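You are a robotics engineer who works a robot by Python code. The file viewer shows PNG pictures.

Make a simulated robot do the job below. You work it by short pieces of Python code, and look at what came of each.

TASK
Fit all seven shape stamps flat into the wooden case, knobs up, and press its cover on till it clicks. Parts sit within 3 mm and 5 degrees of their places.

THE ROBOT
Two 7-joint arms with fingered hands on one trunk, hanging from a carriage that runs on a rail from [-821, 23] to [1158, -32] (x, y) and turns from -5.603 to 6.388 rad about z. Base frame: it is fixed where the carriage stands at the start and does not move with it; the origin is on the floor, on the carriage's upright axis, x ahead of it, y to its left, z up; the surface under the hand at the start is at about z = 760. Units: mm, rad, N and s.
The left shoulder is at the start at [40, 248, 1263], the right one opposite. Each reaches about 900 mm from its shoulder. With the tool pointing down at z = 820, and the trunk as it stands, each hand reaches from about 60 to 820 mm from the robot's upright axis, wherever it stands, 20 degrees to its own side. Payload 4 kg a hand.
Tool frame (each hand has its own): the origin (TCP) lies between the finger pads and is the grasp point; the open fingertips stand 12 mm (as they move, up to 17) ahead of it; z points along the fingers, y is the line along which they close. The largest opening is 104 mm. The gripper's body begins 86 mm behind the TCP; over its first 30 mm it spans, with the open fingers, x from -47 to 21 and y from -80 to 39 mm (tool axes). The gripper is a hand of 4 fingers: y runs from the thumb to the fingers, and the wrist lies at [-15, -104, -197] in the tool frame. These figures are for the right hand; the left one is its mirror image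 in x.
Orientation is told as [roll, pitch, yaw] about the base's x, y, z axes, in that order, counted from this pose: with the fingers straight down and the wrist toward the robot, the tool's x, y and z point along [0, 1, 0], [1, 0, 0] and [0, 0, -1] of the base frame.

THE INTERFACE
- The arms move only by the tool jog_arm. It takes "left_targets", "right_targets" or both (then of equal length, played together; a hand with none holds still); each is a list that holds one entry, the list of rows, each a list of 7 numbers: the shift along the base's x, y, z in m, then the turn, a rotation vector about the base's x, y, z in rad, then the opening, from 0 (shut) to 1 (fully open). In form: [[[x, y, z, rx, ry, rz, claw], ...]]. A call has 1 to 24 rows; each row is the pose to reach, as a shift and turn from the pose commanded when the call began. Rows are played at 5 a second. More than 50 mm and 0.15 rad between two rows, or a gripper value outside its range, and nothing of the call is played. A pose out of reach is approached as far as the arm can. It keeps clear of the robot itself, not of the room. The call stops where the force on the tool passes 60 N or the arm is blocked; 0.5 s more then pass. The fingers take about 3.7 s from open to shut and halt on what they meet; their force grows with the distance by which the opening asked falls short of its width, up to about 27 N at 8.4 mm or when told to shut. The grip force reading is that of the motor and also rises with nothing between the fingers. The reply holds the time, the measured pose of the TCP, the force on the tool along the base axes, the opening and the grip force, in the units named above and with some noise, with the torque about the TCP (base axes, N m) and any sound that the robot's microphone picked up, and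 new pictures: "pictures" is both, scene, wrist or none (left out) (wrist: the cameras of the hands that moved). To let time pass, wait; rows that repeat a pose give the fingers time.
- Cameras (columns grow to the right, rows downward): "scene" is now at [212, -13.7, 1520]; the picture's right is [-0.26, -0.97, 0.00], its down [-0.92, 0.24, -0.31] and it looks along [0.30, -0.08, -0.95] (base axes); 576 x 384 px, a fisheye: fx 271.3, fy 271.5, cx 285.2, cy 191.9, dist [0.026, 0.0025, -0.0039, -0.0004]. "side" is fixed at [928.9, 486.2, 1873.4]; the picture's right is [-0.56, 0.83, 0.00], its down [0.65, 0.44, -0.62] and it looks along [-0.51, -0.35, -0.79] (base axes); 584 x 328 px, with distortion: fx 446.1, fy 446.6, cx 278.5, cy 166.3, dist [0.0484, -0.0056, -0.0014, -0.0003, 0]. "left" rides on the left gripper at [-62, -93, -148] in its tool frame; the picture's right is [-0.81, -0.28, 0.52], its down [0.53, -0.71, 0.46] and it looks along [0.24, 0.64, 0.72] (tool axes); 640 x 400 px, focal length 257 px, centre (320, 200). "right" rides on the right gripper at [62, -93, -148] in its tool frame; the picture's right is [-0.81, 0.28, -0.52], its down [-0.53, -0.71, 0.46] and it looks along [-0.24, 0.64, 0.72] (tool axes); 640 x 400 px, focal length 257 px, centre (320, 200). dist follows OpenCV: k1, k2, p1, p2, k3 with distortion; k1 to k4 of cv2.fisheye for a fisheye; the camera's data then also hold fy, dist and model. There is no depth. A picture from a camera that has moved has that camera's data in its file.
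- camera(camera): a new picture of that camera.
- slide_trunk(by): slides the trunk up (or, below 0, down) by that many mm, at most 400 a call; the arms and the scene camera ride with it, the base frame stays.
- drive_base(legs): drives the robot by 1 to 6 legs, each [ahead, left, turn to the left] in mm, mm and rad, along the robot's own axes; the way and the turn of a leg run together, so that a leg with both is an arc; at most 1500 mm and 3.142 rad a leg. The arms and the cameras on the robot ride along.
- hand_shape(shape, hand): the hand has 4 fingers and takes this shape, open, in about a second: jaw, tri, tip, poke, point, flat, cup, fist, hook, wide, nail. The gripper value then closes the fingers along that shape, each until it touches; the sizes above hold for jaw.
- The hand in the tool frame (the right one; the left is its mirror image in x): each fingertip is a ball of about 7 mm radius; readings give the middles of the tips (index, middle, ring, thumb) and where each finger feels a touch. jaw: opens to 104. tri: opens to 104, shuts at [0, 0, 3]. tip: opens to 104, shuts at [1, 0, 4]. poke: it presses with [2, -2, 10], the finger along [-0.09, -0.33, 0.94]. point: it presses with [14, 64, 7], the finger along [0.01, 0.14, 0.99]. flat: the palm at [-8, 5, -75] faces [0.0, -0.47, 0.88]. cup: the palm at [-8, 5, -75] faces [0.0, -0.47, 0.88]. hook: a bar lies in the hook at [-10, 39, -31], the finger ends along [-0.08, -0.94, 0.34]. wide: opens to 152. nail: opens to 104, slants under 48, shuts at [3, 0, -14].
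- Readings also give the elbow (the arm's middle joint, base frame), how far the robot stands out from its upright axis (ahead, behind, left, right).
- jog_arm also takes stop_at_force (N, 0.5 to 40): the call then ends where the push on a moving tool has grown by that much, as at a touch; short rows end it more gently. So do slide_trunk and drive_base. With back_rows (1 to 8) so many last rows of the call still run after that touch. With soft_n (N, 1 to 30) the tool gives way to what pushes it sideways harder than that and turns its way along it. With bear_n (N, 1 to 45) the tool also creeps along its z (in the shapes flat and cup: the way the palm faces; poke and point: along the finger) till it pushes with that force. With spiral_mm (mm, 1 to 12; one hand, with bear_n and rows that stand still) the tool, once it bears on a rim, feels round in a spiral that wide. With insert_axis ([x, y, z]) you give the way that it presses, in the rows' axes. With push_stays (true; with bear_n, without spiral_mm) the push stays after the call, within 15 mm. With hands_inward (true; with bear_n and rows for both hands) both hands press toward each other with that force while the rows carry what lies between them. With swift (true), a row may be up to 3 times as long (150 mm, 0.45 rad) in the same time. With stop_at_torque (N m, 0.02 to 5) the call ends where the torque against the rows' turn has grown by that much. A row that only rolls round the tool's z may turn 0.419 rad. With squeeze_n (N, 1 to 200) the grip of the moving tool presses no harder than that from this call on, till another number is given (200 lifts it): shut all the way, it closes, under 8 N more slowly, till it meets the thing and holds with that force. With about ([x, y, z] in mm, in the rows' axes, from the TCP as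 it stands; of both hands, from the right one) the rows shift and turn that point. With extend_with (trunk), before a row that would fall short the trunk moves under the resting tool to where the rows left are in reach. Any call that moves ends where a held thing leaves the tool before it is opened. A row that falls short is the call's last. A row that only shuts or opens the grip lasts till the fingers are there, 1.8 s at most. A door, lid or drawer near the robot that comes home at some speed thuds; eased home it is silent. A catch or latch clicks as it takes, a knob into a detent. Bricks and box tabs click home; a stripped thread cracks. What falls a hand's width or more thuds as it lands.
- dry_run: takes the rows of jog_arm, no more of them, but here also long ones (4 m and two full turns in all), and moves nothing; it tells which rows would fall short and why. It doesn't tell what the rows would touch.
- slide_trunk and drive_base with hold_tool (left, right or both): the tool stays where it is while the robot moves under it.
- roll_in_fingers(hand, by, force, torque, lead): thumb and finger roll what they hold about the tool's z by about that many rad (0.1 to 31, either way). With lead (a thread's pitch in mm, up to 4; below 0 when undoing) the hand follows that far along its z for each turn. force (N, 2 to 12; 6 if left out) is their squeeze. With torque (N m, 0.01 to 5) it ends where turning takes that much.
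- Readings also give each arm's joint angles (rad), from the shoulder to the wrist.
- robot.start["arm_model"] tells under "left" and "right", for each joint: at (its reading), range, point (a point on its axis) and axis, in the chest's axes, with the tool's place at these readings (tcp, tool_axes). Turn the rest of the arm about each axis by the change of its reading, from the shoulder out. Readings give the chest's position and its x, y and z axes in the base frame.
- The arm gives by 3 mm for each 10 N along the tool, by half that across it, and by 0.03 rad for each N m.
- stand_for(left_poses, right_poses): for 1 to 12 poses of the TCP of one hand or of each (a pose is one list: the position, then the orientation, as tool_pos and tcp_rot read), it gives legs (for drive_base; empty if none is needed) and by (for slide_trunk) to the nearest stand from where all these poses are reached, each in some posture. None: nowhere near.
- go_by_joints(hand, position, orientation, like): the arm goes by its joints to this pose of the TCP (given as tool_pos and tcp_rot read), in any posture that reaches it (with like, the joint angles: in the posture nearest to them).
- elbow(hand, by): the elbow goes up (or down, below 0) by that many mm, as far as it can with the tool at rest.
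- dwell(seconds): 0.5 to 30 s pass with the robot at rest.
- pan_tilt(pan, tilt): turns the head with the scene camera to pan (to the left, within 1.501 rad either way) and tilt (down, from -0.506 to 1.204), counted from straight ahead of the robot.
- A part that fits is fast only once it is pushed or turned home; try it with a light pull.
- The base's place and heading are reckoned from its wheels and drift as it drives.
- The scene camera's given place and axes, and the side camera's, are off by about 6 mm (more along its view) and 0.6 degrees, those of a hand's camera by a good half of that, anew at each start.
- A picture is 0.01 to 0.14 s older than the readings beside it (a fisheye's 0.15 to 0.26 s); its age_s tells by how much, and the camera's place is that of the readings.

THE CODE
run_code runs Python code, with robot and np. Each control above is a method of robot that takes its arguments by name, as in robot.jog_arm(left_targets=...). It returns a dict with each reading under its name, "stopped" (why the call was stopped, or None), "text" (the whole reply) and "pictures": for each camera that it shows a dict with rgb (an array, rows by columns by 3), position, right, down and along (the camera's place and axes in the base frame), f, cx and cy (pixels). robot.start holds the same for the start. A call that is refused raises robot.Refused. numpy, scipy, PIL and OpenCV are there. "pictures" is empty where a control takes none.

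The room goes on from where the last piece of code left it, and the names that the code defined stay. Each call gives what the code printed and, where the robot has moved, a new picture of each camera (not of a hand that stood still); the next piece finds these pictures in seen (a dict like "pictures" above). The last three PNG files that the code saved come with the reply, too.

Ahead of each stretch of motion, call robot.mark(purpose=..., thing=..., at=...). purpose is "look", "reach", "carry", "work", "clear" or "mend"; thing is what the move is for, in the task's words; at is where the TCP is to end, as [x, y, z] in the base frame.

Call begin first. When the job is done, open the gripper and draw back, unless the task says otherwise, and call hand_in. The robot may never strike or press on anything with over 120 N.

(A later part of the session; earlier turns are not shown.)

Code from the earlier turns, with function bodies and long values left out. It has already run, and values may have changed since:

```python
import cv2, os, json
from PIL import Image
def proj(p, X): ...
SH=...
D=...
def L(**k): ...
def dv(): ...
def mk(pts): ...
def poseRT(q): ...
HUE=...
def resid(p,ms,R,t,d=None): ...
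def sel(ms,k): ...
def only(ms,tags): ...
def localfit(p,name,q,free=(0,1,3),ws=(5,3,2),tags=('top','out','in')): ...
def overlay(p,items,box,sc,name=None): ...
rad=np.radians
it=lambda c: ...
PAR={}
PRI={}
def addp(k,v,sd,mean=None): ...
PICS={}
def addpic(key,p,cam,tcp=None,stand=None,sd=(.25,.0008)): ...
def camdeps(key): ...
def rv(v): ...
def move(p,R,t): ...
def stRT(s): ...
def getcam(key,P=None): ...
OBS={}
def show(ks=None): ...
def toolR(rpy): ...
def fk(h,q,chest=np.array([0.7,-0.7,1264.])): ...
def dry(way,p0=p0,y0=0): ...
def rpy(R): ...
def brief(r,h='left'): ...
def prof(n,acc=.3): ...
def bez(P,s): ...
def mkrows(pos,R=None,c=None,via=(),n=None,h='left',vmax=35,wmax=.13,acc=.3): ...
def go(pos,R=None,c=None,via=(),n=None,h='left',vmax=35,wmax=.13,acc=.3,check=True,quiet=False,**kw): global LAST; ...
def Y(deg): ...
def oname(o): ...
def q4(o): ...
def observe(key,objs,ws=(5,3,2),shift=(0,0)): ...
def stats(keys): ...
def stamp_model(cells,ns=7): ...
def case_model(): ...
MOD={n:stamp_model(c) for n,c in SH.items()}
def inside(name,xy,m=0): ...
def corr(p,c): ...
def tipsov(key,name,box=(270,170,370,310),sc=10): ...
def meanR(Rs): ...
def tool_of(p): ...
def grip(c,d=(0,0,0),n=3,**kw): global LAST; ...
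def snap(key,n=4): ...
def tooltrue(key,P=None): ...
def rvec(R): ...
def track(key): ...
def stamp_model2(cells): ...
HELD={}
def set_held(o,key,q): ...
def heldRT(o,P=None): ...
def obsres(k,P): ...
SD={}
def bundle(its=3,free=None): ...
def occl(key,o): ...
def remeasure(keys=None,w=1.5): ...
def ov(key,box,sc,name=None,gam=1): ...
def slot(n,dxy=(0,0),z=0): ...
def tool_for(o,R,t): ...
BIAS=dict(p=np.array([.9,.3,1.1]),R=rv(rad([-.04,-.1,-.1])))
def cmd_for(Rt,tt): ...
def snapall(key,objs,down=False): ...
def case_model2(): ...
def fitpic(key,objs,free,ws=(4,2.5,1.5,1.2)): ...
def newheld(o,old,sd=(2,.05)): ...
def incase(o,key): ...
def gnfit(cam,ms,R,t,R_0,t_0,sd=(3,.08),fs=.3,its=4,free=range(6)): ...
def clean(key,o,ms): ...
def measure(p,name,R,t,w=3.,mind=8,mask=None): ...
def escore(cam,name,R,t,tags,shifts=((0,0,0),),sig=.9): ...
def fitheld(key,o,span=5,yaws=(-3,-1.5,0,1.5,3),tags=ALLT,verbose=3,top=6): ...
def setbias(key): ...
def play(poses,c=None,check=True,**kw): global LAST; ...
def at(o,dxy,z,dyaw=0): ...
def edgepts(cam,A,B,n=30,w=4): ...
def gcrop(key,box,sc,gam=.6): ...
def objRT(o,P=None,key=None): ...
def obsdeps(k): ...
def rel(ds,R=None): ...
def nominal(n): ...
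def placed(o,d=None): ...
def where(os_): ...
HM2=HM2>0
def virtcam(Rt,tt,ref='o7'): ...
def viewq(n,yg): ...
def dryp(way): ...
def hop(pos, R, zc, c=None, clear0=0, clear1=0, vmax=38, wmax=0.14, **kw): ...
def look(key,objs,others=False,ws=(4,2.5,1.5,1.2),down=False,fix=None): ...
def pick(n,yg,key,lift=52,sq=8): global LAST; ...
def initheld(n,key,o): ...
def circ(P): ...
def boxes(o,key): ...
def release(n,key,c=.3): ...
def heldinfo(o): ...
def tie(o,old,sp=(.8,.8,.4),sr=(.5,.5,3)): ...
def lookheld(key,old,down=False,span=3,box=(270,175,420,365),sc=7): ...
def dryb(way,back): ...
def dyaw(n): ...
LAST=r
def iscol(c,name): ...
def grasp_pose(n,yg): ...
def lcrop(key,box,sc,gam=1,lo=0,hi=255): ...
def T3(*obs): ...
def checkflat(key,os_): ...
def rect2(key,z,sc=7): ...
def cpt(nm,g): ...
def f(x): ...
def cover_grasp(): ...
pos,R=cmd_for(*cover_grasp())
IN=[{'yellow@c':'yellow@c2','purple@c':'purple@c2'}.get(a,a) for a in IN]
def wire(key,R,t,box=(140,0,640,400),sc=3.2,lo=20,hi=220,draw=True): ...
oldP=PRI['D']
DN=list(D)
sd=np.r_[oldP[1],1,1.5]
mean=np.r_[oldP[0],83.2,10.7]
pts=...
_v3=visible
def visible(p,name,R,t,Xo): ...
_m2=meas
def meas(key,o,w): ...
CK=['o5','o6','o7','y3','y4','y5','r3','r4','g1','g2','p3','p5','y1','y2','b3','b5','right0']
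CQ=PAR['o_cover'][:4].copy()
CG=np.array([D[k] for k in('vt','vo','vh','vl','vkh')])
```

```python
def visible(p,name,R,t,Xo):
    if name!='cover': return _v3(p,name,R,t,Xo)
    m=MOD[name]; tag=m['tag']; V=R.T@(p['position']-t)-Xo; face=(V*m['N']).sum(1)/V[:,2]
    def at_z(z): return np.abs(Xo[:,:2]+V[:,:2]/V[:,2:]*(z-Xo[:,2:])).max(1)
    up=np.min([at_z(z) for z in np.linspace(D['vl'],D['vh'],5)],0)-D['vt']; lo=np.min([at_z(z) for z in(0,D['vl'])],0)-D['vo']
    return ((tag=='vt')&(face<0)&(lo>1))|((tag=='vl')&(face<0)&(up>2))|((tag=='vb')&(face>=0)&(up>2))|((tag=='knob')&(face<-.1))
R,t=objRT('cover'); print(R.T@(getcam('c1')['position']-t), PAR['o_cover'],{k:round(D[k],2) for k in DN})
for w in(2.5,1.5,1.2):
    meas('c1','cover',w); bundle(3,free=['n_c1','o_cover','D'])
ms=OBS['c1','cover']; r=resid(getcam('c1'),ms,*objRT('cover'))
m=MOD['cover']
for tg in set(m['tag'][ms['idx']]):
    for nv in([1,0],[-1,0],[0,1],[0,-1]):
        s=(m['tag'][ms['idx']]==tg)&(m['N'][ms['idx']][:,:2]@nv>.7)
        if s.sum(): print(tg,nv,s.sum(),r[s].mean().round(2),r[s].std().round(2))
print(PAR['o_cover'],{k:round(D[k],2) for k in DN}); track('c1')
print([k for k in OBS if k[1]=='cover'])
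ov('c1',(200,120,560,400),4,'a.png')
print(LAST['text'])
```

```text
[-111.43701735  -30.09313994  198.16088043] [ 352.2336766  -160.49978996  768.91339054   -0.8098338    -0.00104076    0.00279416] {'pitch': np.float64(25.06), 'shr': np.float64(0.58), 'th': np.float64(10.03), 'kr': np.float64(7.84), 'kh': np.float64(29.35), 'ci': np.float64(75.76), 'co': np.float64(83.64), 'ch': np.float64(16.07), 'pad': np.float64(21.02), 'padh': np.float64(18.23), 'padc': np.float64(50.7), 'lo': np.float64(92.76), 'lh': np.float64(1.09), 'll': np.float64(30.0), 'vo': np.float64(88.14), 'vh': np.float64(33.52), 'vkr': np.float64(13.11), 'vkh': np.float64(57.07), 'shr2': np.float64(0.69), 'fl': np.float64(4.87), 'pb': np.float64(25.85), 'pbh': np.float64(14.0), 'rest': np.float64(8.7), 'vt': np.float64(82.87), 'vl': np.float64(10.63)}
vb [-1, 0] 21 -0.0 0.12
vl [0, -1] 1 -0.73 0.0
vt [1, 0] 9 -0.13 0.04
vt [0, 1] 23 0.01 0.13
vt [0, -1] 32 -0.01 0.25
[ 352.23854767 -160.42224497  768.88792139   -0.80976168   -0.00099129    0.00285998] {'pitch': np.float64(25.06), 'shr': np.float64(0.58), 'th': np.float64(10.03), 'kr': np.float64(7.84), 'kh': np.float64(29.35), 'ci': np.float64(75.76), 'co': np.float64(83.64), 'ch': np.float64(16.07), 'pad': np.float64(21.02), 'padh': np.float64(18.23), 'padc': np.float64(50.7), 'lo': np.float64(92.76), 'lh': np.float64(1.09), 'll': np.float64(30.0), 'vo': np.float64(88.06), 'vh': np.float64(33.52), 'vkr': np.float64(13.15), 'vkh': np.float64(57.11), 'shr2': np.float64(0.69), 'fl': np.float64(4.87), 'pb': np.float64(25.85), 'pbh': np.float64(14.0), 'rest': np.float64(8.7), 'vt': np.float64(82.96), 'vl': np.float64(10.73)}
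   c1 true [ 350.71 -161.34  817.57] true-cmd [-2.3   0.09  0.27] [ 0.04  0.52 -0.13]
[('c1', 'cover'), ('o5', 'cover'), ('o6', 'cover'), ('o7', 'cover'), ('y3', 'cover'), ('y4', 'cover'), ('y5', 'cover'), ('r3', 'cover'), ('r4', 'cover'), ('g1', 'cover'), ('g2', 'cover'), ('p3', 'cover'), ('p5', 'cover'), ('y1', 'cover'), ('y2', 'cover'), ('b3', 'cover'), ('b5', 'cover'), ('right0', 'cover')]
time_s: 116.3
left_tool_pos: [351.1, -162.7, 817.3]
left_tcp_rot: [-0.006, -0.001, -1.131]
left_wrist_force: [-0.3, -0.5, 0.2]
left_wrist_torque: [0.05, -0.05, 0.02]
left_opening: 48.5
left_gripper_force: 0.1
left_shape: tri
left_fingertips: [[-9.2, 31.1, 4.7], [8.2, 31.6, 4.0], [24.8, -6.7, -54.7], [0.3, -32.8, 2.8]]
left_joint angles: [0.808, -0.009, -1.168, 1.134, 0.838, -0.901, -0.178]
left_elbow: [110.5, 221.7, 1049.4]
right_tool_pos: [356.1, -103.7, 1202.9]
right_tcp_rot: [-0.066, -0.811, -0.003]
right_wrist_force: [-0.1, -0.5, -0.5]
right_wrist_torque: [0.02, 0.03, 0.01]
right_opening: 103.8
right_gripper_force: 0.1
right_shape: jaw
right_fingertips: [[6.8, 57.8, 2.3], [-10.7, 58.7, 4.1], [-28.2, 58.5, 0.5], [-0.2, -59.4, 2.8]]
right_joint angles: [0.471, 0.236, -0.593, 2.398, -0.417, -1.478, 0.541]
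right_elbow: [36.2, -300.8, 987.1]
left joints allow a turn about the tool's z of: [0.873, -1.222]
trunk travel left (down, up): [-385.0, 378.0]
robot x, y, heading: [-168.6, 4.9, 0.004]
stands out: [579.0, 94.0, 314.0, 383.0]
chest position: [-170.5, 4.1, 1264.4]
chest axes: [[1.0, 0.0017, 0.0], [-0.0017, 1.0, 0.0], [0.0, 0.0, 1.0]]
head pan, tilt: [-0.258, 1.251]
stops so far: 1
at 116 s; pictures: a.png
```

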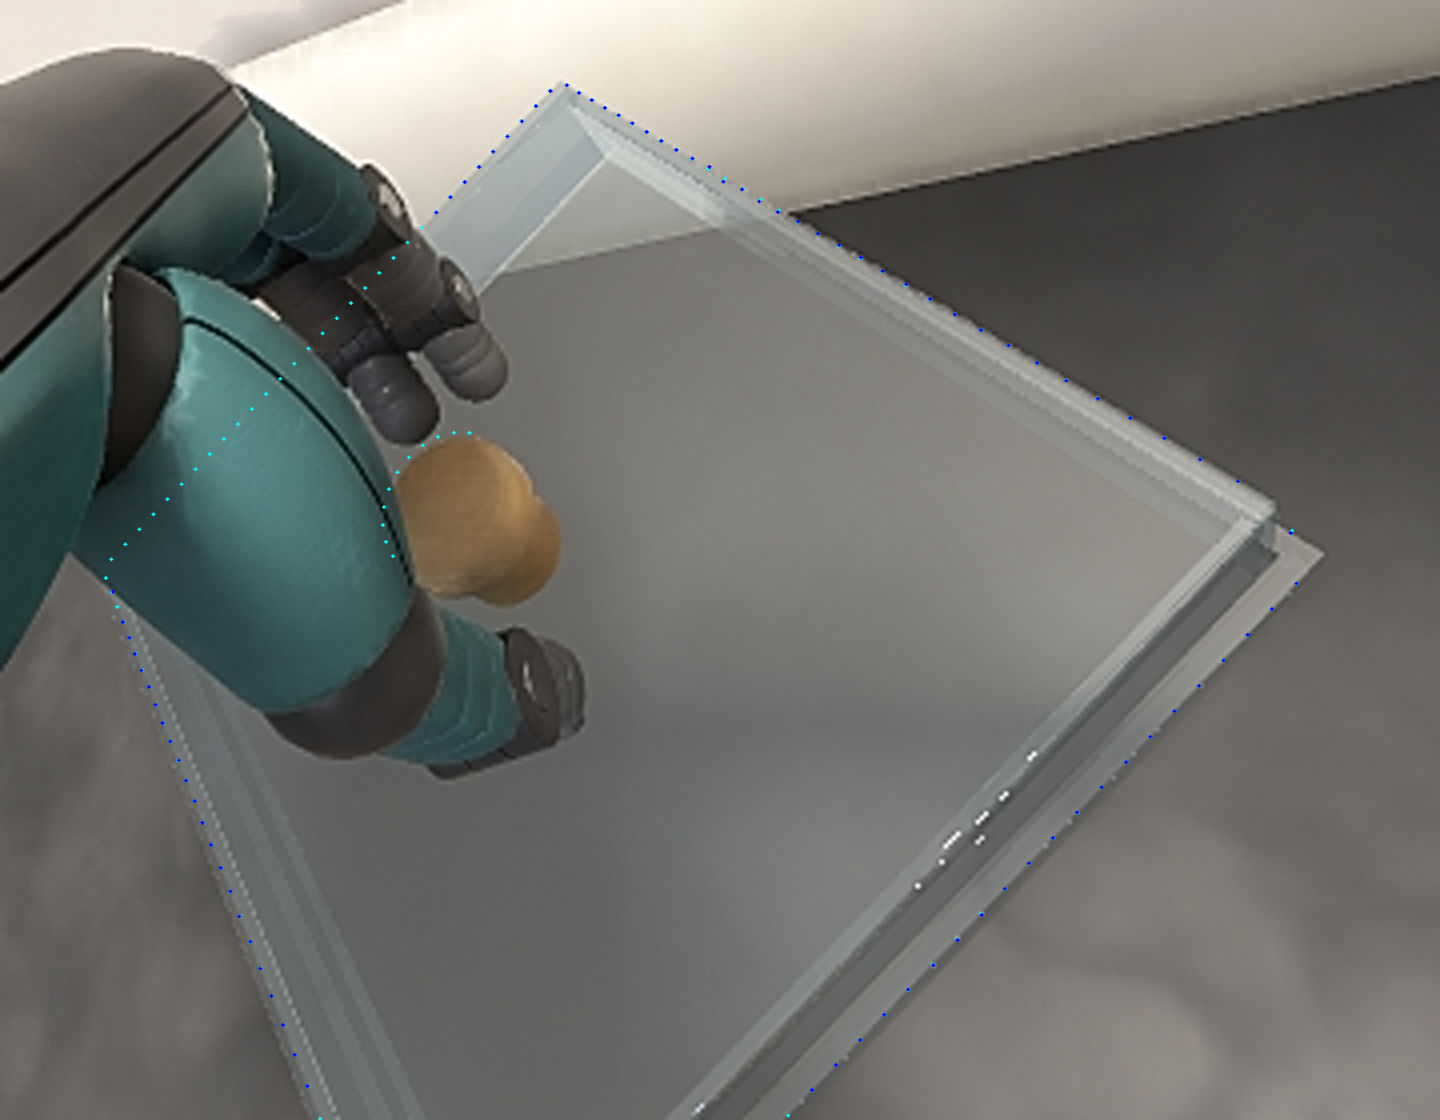

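```python
r=grip(0,(1.4,.6,0),n=8,squeeze_n=15)
snap('c2'); PICS['c2'].update(objs=['cover'],down=False)
Image.fromarray(wire('c2',*objRT('cover'))).save('a.png')
```

```text
time_s: 118.3 | tool_pos: [352.2, -161.0, 816.6] | tcp_rot: [-0.006, -0.002, -1.131] | wrist_force: [0.6, 0.3, -0.4] | mean force: [-0.06, 0.0, -0.13] | wrist_torque: [-0.05, -0.02, 0.06] | opening: 13.1 | gripper_force: 11.1 | shape: tri | fingertips: [[-9.1, 11.1, 5.0], [9.0, 9.9, 3.9], [25.3, -7.4, -58.6], [0.1, -19.8, 3.4]] | touch: [[-7.1, 8.3, 1.1], [5.9, 6.0, 3.4], -, [-0.7, -17.4, -2.9]] | joint angles: [0.808, -0.007, -1.166, 1.131, 0.841, -0.899, -0.185] | elbow: [109.0, 221.7, 1047.8] | left joints allow a turn about the tool's z of: [0.873, -1.222] | stands out: [579.0, 94.0, 314.0, 383.0] | stops so far: 1
at 118 s; pictures: scene, left, side, a.png
```

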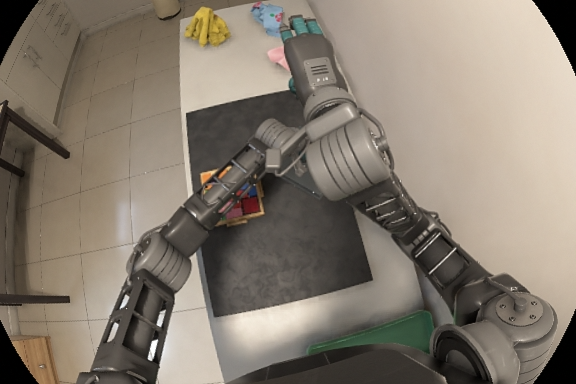

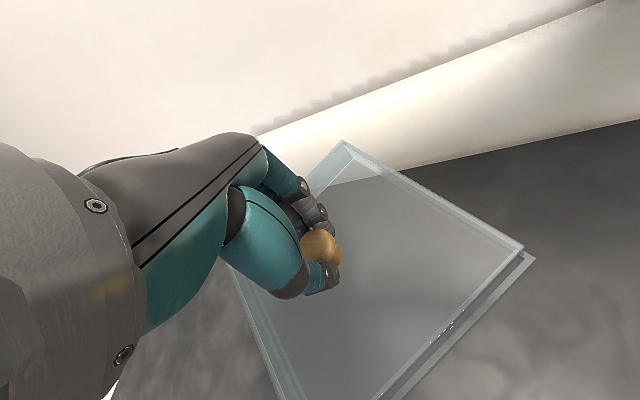

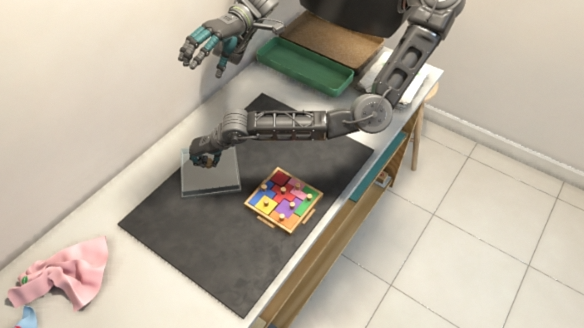

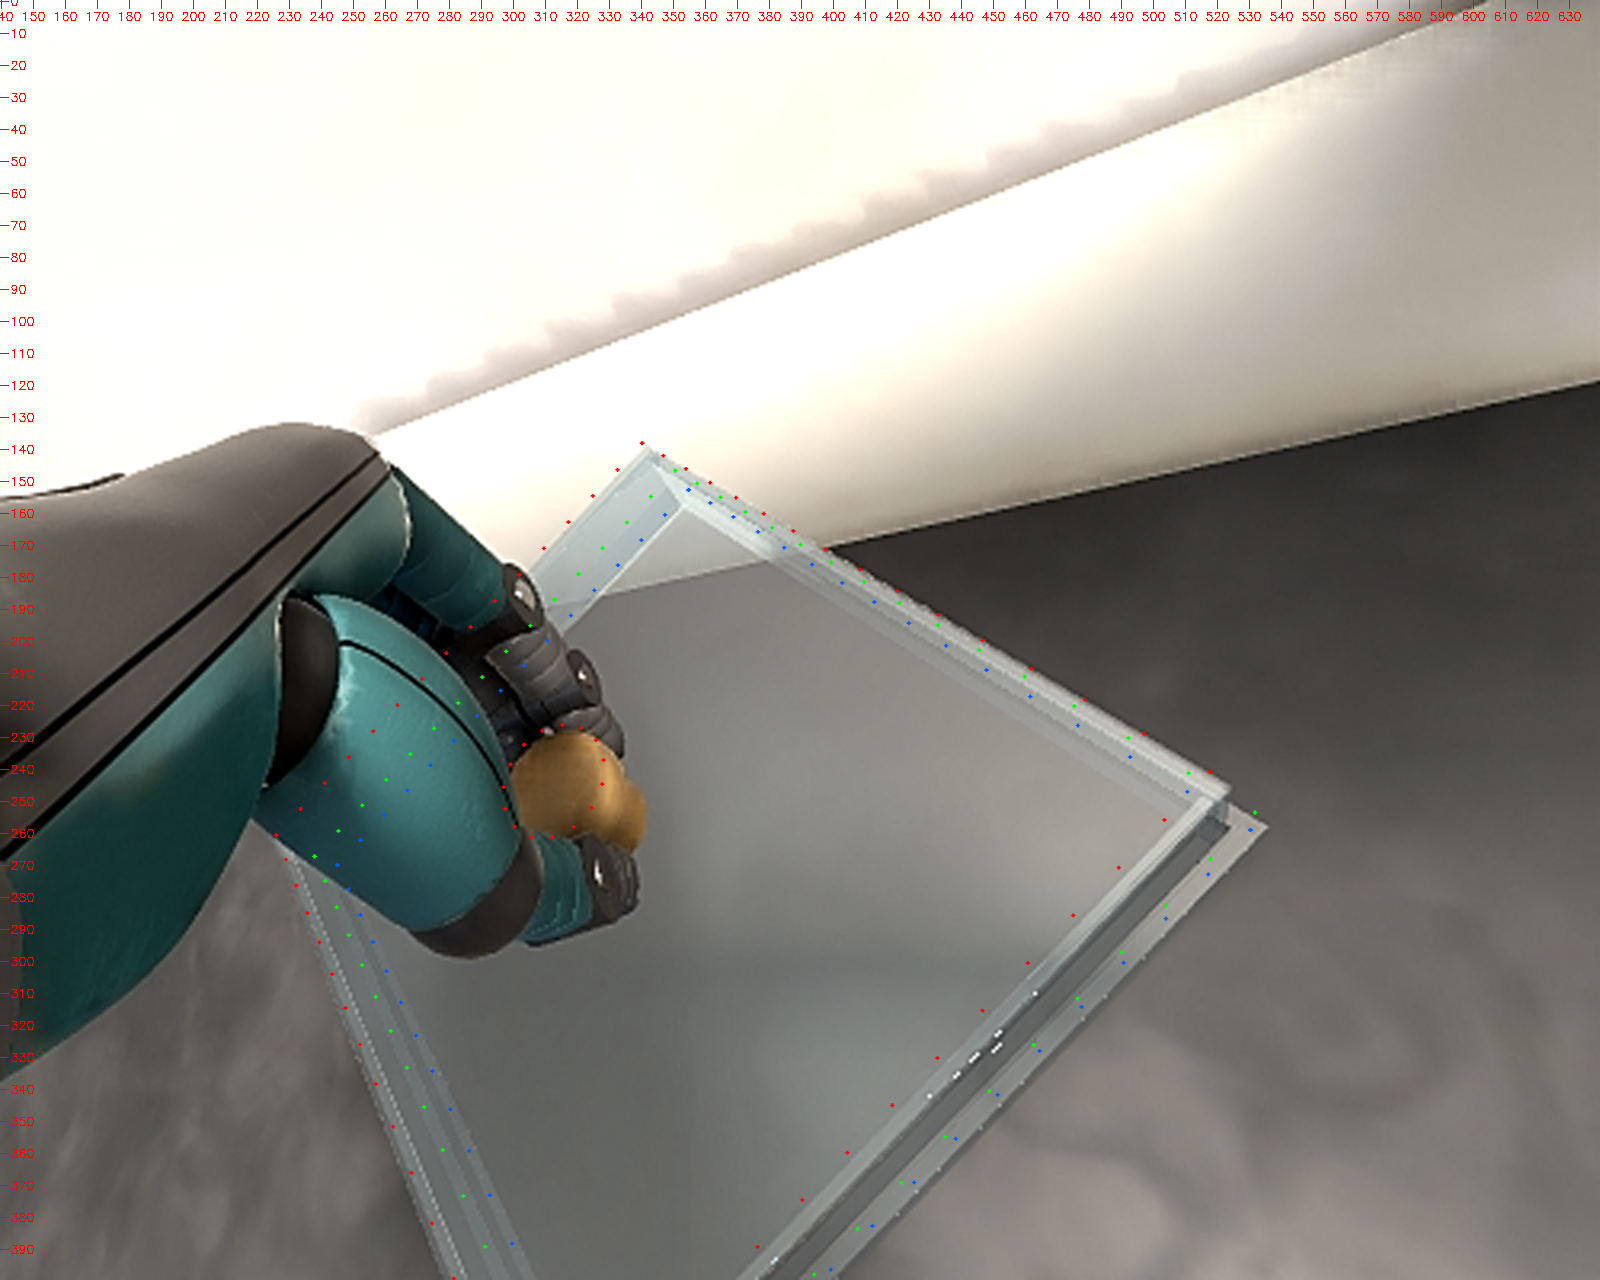

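```python
def covstats(key,o):
    ms=OBS[key,o]; r=resid(getcam(key),ms,*objRT(o,key=key)); m=MOD['cover']; out=[]
    for tg in sorted(set(m['tag'][ms['idx']])):
        for nv in([1,0],[-1,0],[0,1],[0,-1]):
            s=(m['tag'][ms['idx']]==tg)&(m['N'][ms['idx']][:,:2]@nv>.7)
            if s.sum(): out.append(f"{tg}{nv} n{s.sum()} {r[s].mean():.2f}±{r[s].std():.2f}")
    print('   ',' | '.join(out))
    if o in HELD:
        Rh,th=heldRT(o); print('    knob in tool',(th+Rh@[0,0,46]).round(2),'axis',np.degrees(Rh[:2,2]).round(2),'twist',np.degrees(np.arctan2(Rh[1,0],Rh[0,0])).round(2))
    R,t=objRT(o,key=key); print('    world',t.round(2),'tilt',np.degrees(R[:2,2]).round(2),'yaw',np.degrees(np.arctan2(R[1,0],R[0,0])).round(2))
def fitcover(key,o,ws=(6,4,2.5,1.5,1.2)):
    for w in ws:
        meas(key,o,w); bundle(4,free=['o_'+o])
    covstats(key,o)
set_held('cover@g','c2',PAR['o_cover']); PICS['c2']['objs']=['cover@g']
PAR['o_cover@g'][:3]+=[0,-3,0]
fitcover('c2','cover@g'); print(SD['o_cover@g'][:3],np.degrees(SD['o_cover@g'][3:]))
ov('c2',(200,120,560,400),4,'a.png');
```

```text
vb[-1, 0] n21 0.01±0.11 | vl[0, -1] n1 -0.58±0.00 | vt[1, 0] n10 0.01±0.08 | vt[0, 1] n24 0.00±0.09 | vt[0, -1] n32 -0.04±0.28
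    knob in tool [-0.28 -1.21  1.84] axis [-0.56  0.14] twist 71.65
    world [ 351.42 -159.27  768.87] tilt [-0.18 -0.07] yaw -46.55
[0.03558162 0.04774939 0.07850148] [0.07771585 0.14334038 0.036703  ]
at 118 s; pictures: a.png
```

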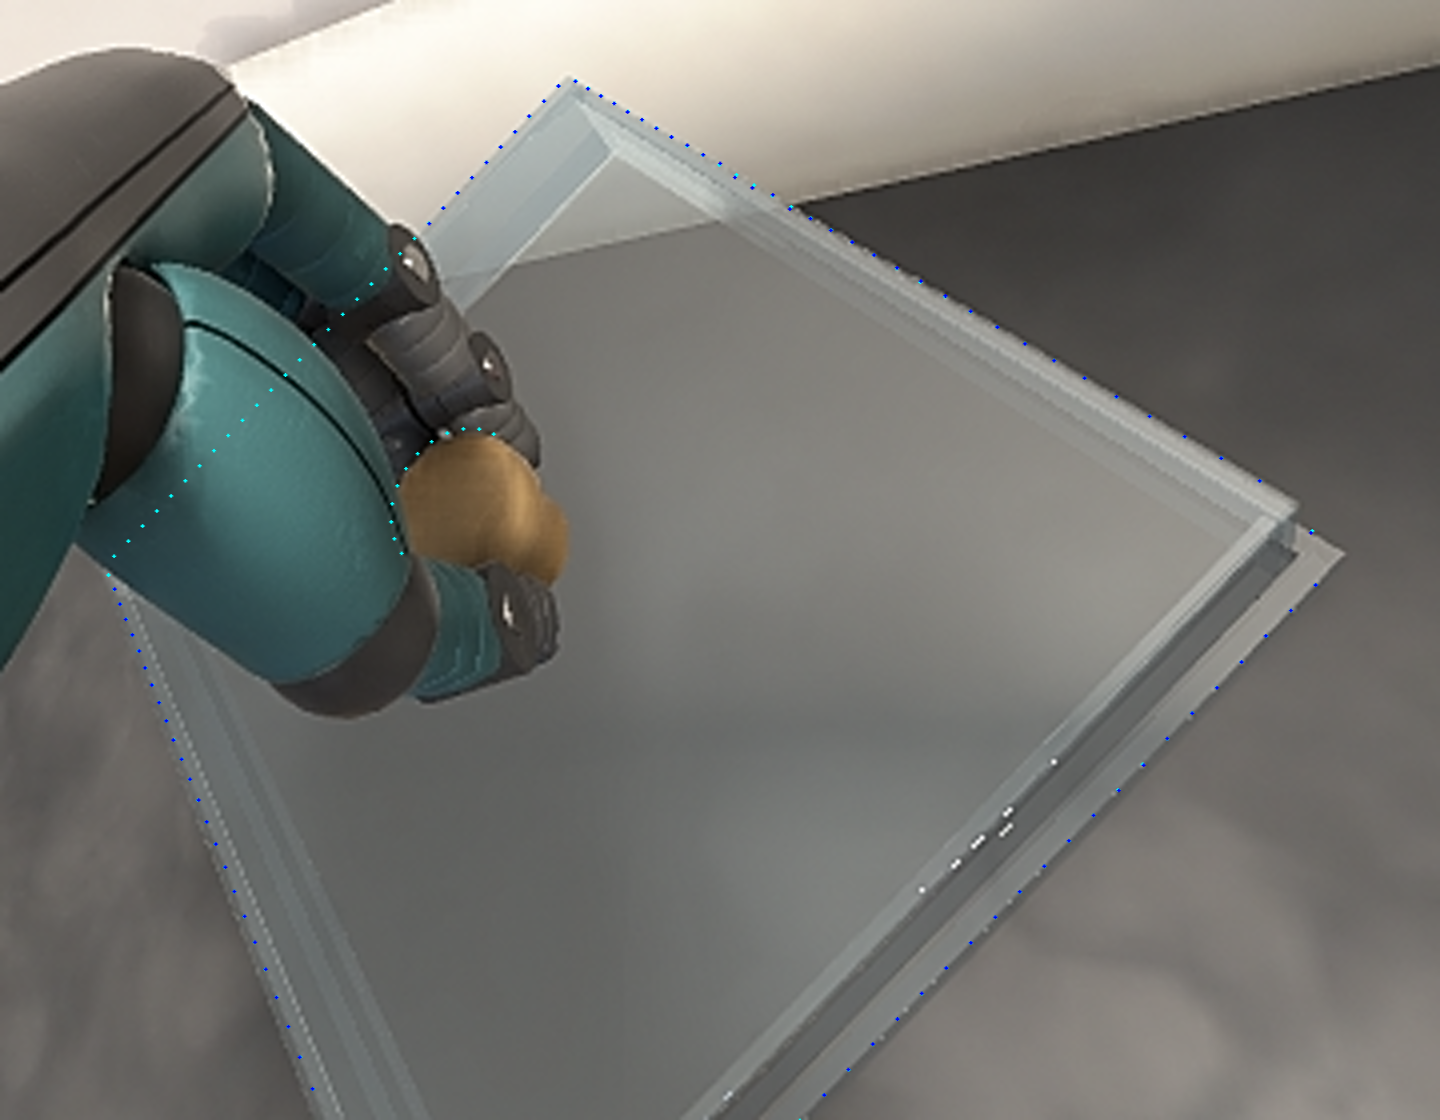

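```python
robot.mark(purpose='carry',thing='cover of the case',at=[311.6,91.7,836.0])
r=play(rel([(0,0,2),(0,0,7),(0,0,16),(0,1,28),(-.5,4,41),(-1.5,9,51),(-2,14,57)]),c=0)
snap('c3'); newheld('cover@h','cover@g',sd=(5,.1)); PICS['c3'].update(objs=['cover@h'],down=False)
Image.fromarray(wire('c3',*objRT('cover@h',key='c3'))).save('a.png')
```

```text
time_s: 120.3 | tool_pos: [351.0, -145.6, 873.7] | tcp_rot: [-0.006, -0.001, -1.131] | wrist_force: [0.4, -0.2, -1.5] | wrist_torque: [0.0, -0.04, 0.01] | opening: 13.0 | gripper_force: 15.6 | shape: tri | fingertips: [[-9.5, 10.9, 3.2], [9.0, 9.8, 4.0], [25.1, -4.3, -66.1], [1.0, -17.9, 3.3]] | touch: [[-7.1, 8.5, 0.6], [5.9, 7.0, 1.7], -, [0.8, -14.8, -2.1]] | joint angles: [0.846, 0.063, -1.127, 1.309, 0.846, -1.03, -0.115] | elbow: [119.9, 246.5, 1058.7] | left joints allow a turn about the tool's z of: [1.047, -1.571] | stands out: [579.0, 94.0, 318.0, 383.0] | stops so far: 1
at 120 s; pictures: scene, left, side, a.png
```

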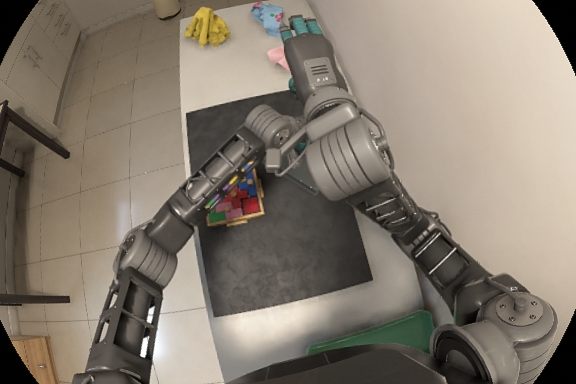

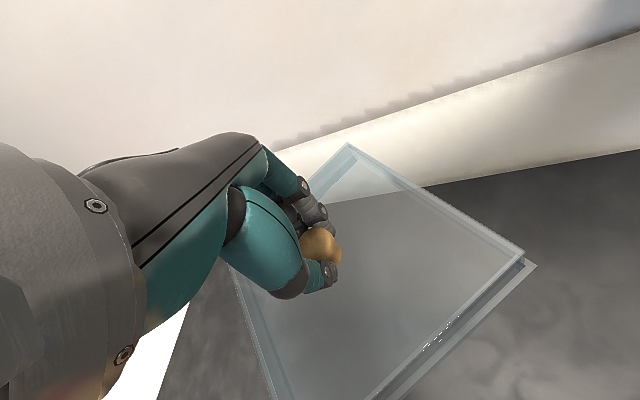

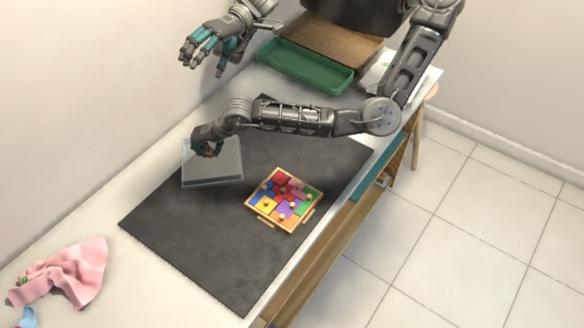

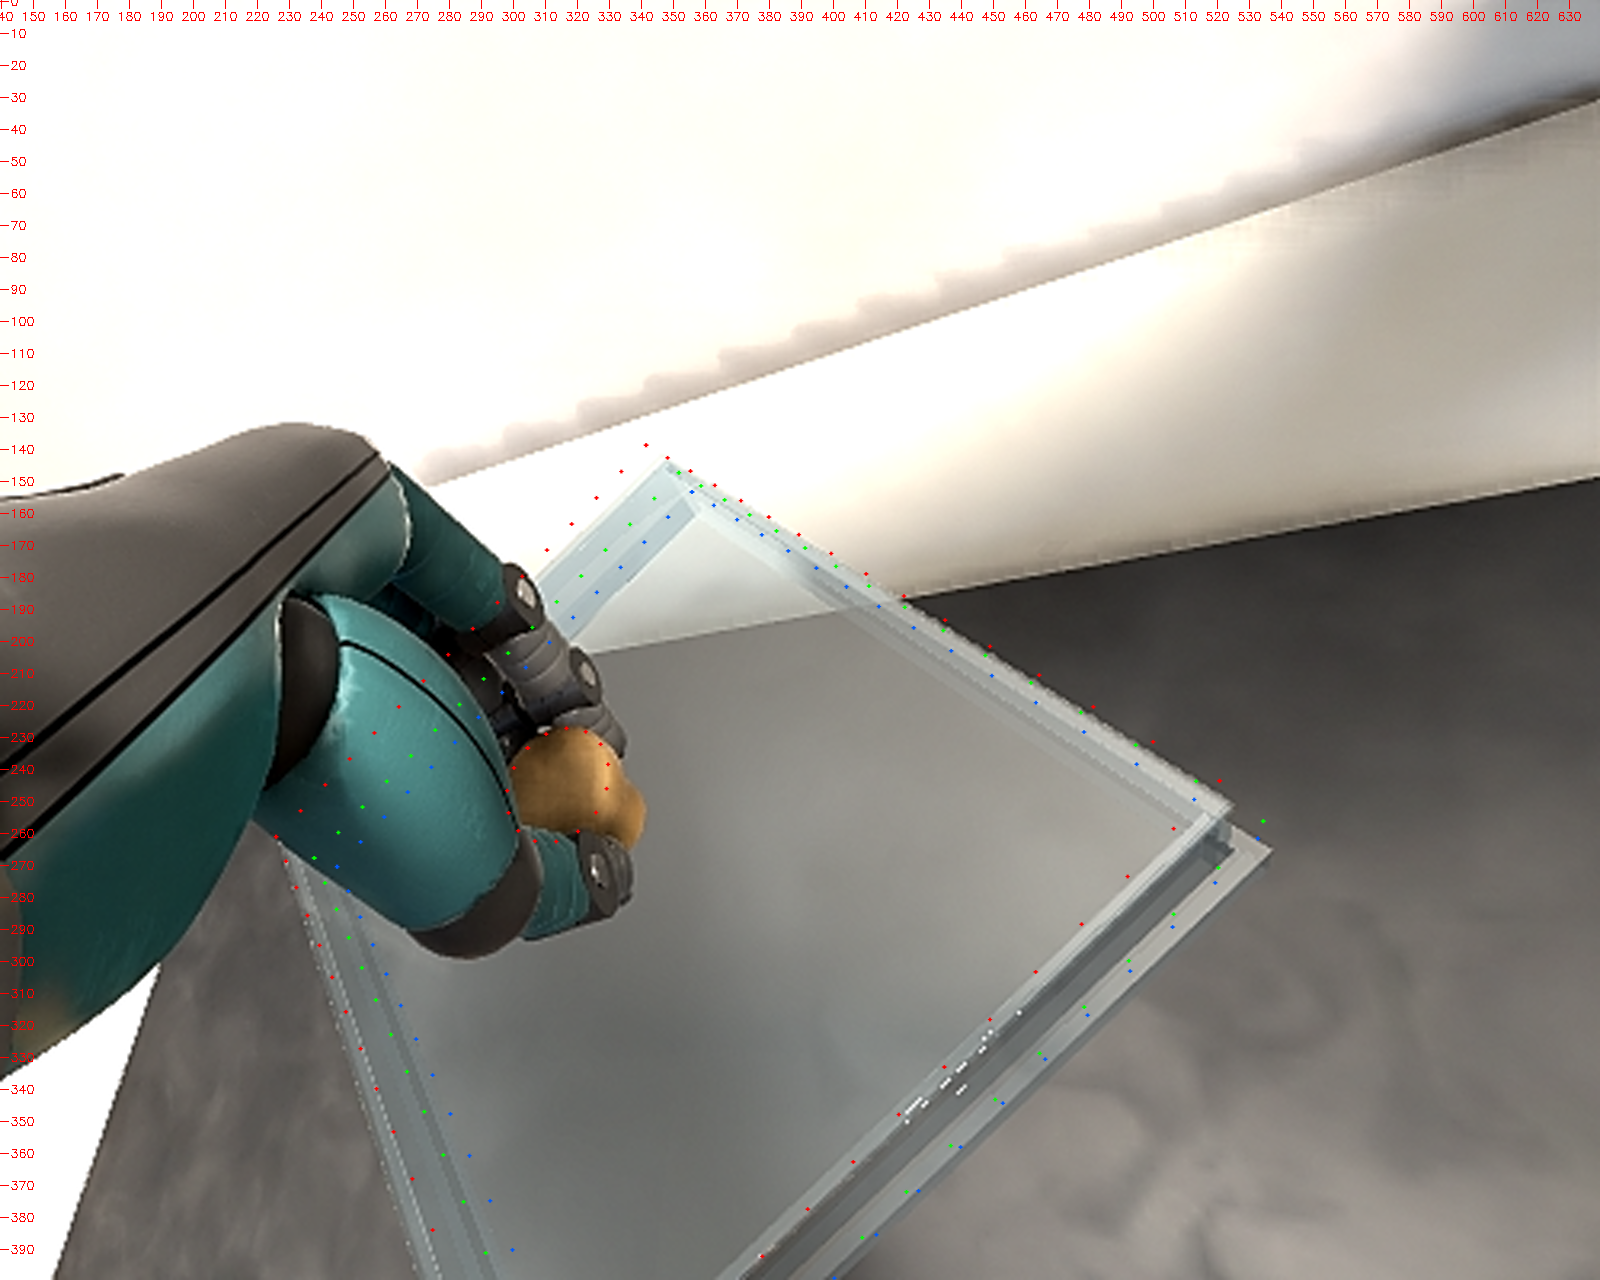

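```python
from scipy.optimize import least_squares
def cover_init(key,o,pts):
    cam=getcam(key); v0=PAR['o_'+o].copy()
    def f(v):
        P=dict(PAR); P['o_'+o]=v; R,t=objRT(o,P,key)
        return np.r_[np.concatenate([proj(cam,R@np.array(X)+t)-u for X,u in pts]),(v-v0)[:3]/3,(v-v0)[3:]/.08]
    PAR['o_'+o]=least_squares(f,v0).x
vt,vh,vo,vl=D['vt'],D['vh'],D['vo'],D['vl']
cover_init('c3','cover@h',[((vt,-vt,vh),(347.8,143.0)),((-vt,-vt,vh),(524.5,250.5)),((-vo,-vo,vl),(537,265)),((0,0,57),(314.5,244.5))])
fitcover('c3','cover@h',ws=(4,3,2.5,1.5,1.2))
ov('c3',(200,120,560,400),4,'a.png');
Image.fromarray(wire('c3',*objRT('cover@h',key='c3'))).save('b.png')
```

```text
vb[-1, 0] n14 -0.01±0.12 | vl[0, -1] n1 -0.18±0.00 | vt[1, 0] n10 -0.08±0.29 | vt[0, 1] n22 0.01±0.17 | vt[0, -1] n32 -0.03±0.31
    knob in tool [-1.51 -1.    1.68] axis [-2.8   3.31] twist 73.2
    world [ 350.02 -142.93  826.27] tilt [-0.94 -3.92] yaw -48.1
at 120 s; pictures: a.png, b.png
```

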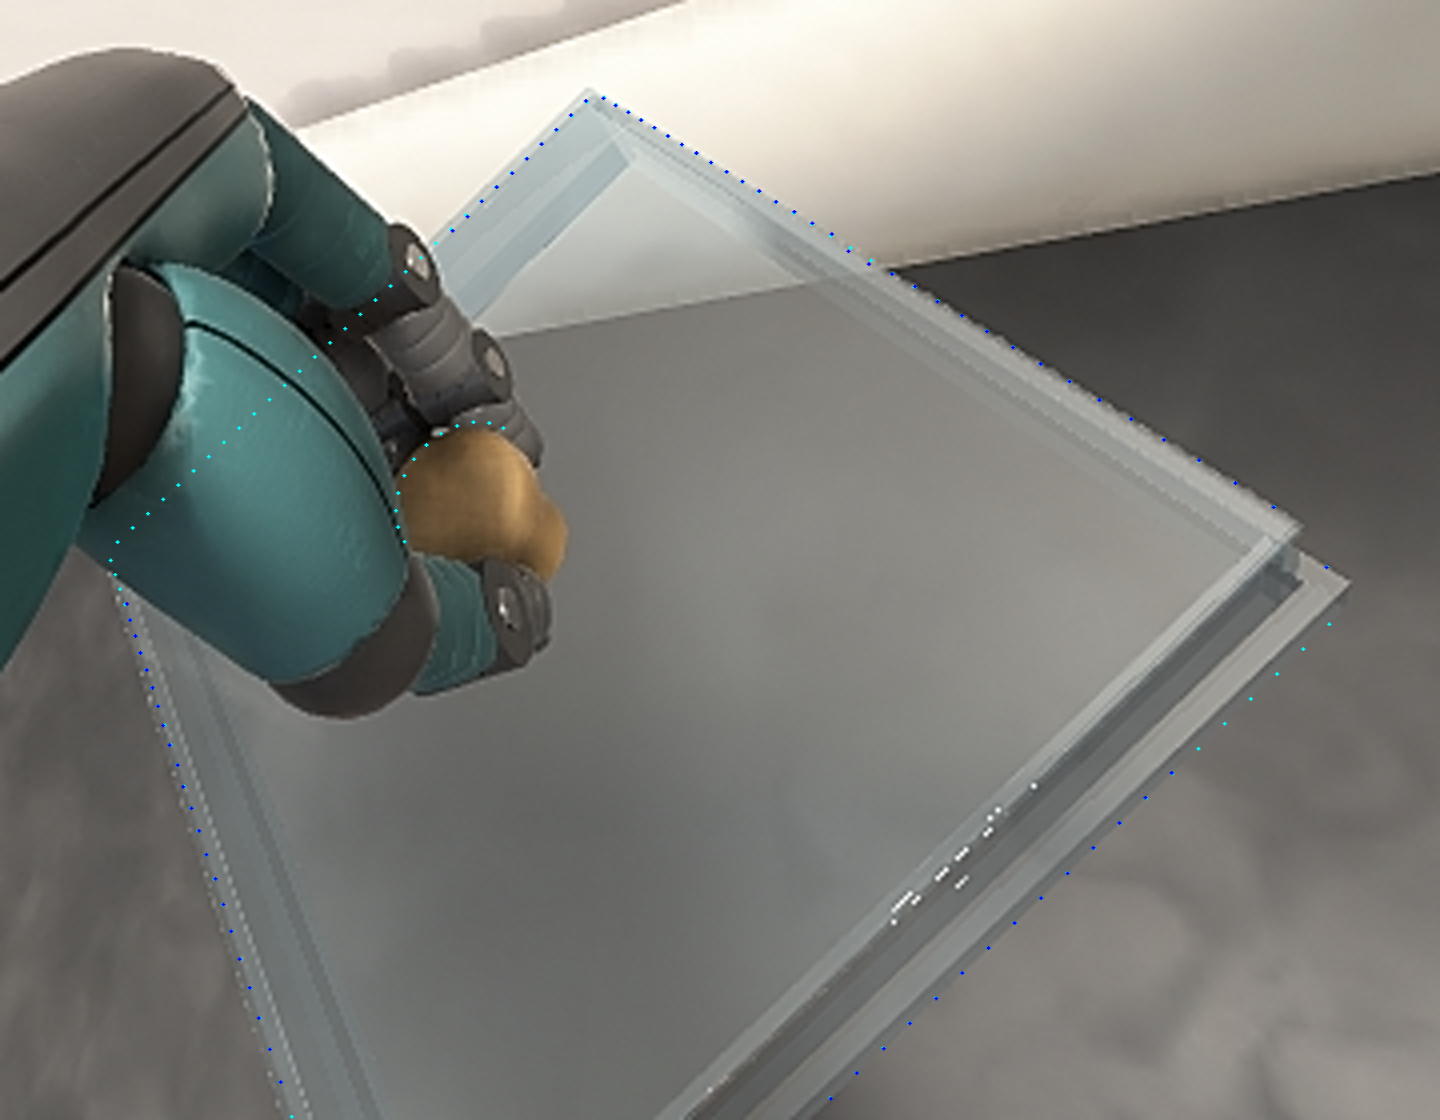

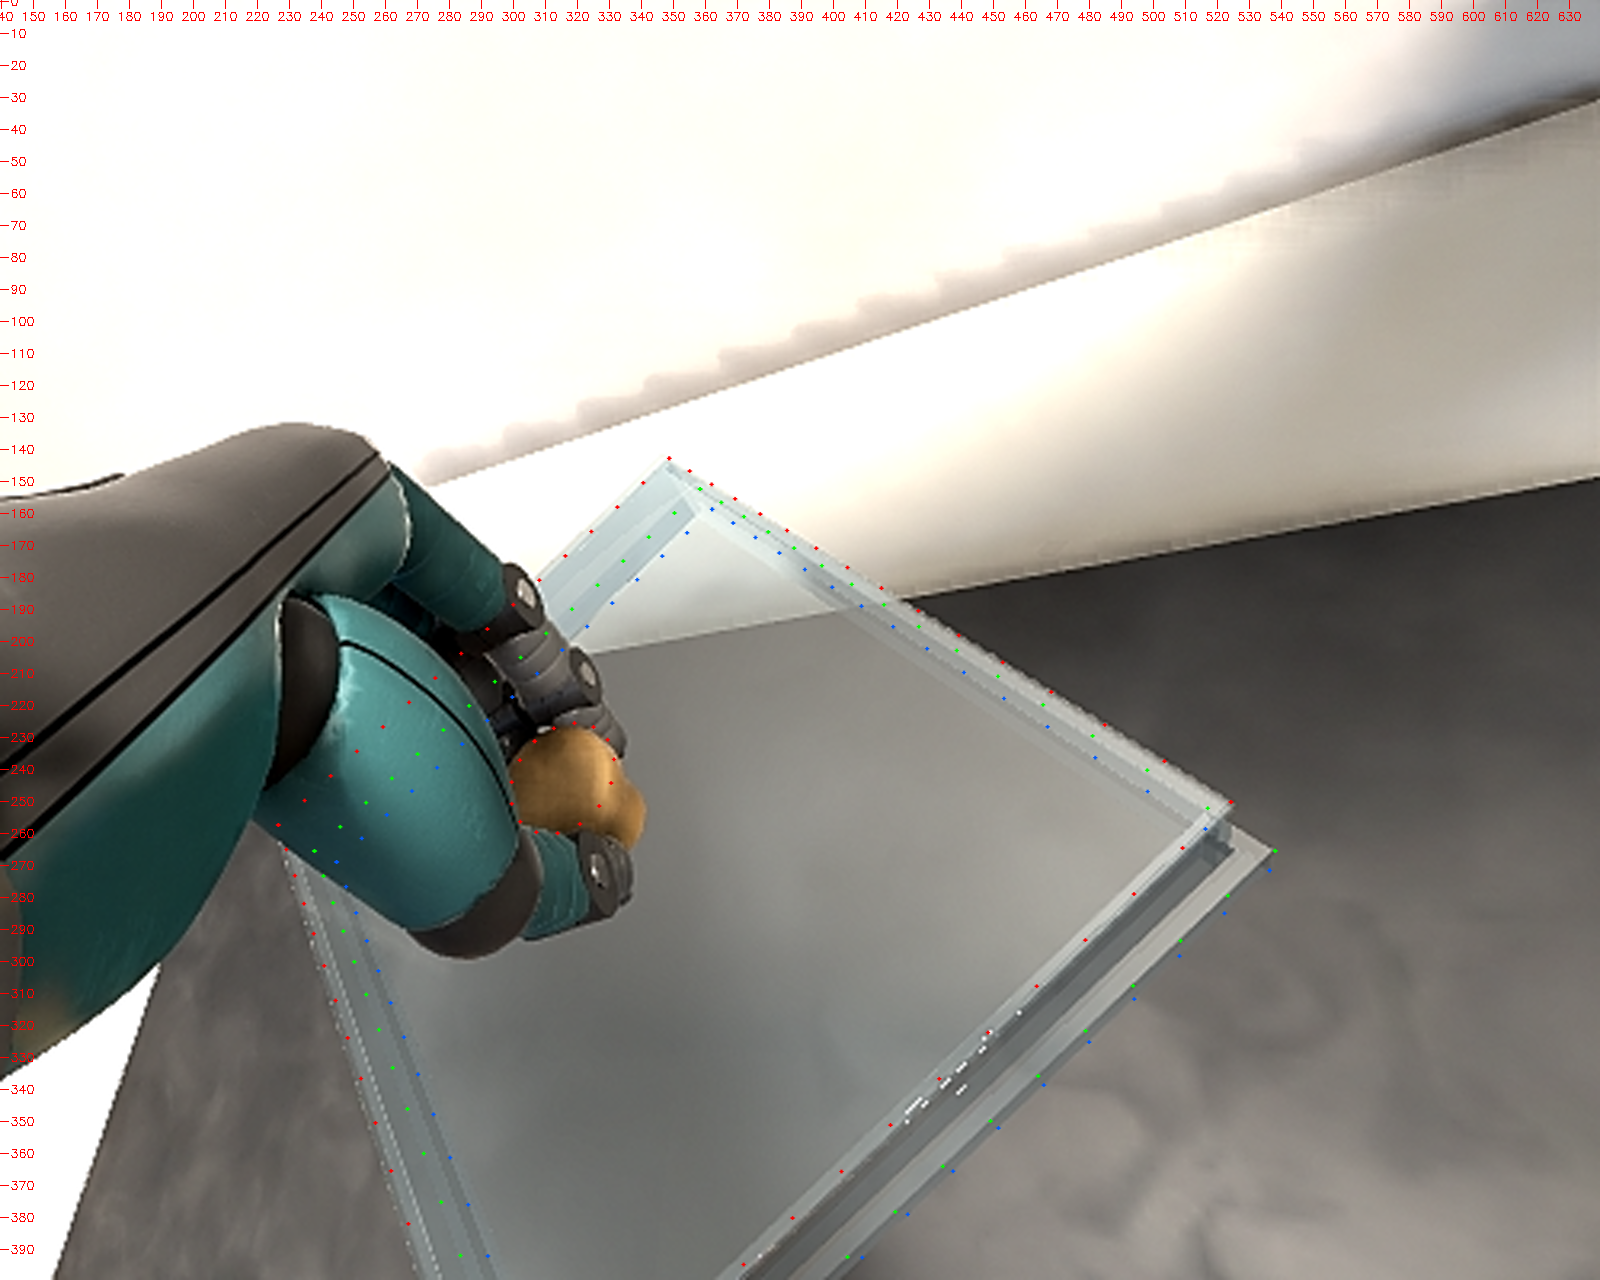

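```python
def sideimg(key,R,t,nv,z,d0=60,d1=105,s0=-95,s1=95,sc=8,lo=40,hi=250):
    cam=getcam(key); n=np.array([*nv,0.]); tg=np.array([-nv[1],nv[0],0.])
    S,Dd=np.meshgrid(np.arange(s0,s1,1/2.),np.arange(d0,d1,1/sc),indexing='ij')
    X=(S[...,None]*tg+Dd[...,None]*n+[0,0,z])@R.T+t; uv=proj(cam,X).astype(np.float32)
    im=cv2.remap(cam['rgbf'].astype(np.float32),uv[...,0],uv[...,1],cv2.INTER_CUBIC)
    c=np.ascontiguousarray((255*np.clip((im-lo)/(hi-lo),0,1)).astype(np.uint8))
    for d in range(d0,d1):
        cv2.line(c,(int((d-d0)*sc),0),(int((d-d0)*sc),10 if d%5==0 else 4),(255,0,0))
        if d%5==0: cv2.putText(c,str(d),(int((d-d0)*sc)-8,22),0,.4,(255,0,0))
    return c
rows_=[]
for key,o in(('c1','cover'),('c2','cover@g'),('c3','cover@h')):
    R,t=objRT(o,key=key)
    rows_.append(np.hstack([sideimg(key,R,t,(-1,0),D['vh'],70,98,sc=14,lo=60,hi=180),sideimg(key,R,t,(0,-1),0,72,100,sc=14,lo=60,hi=220),sideimg(key,R,t,(0,1),0,76,112,sc=11,lo=50,hi=140),sideimg(key,R,t,(1,0),0,75,130,sc=7,lo=130,hi=240)]))
Image.fromarray(np.vstack(rows_)).save('a.png')
Image.fromarray(np.hstack([lcrop(k,(290,215,350,280),9,lo=20,hi=200) for k in('c1','c2','c3')])).save('b.png')
```

```text
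at 120 s; pictures: a.png, b.png
```

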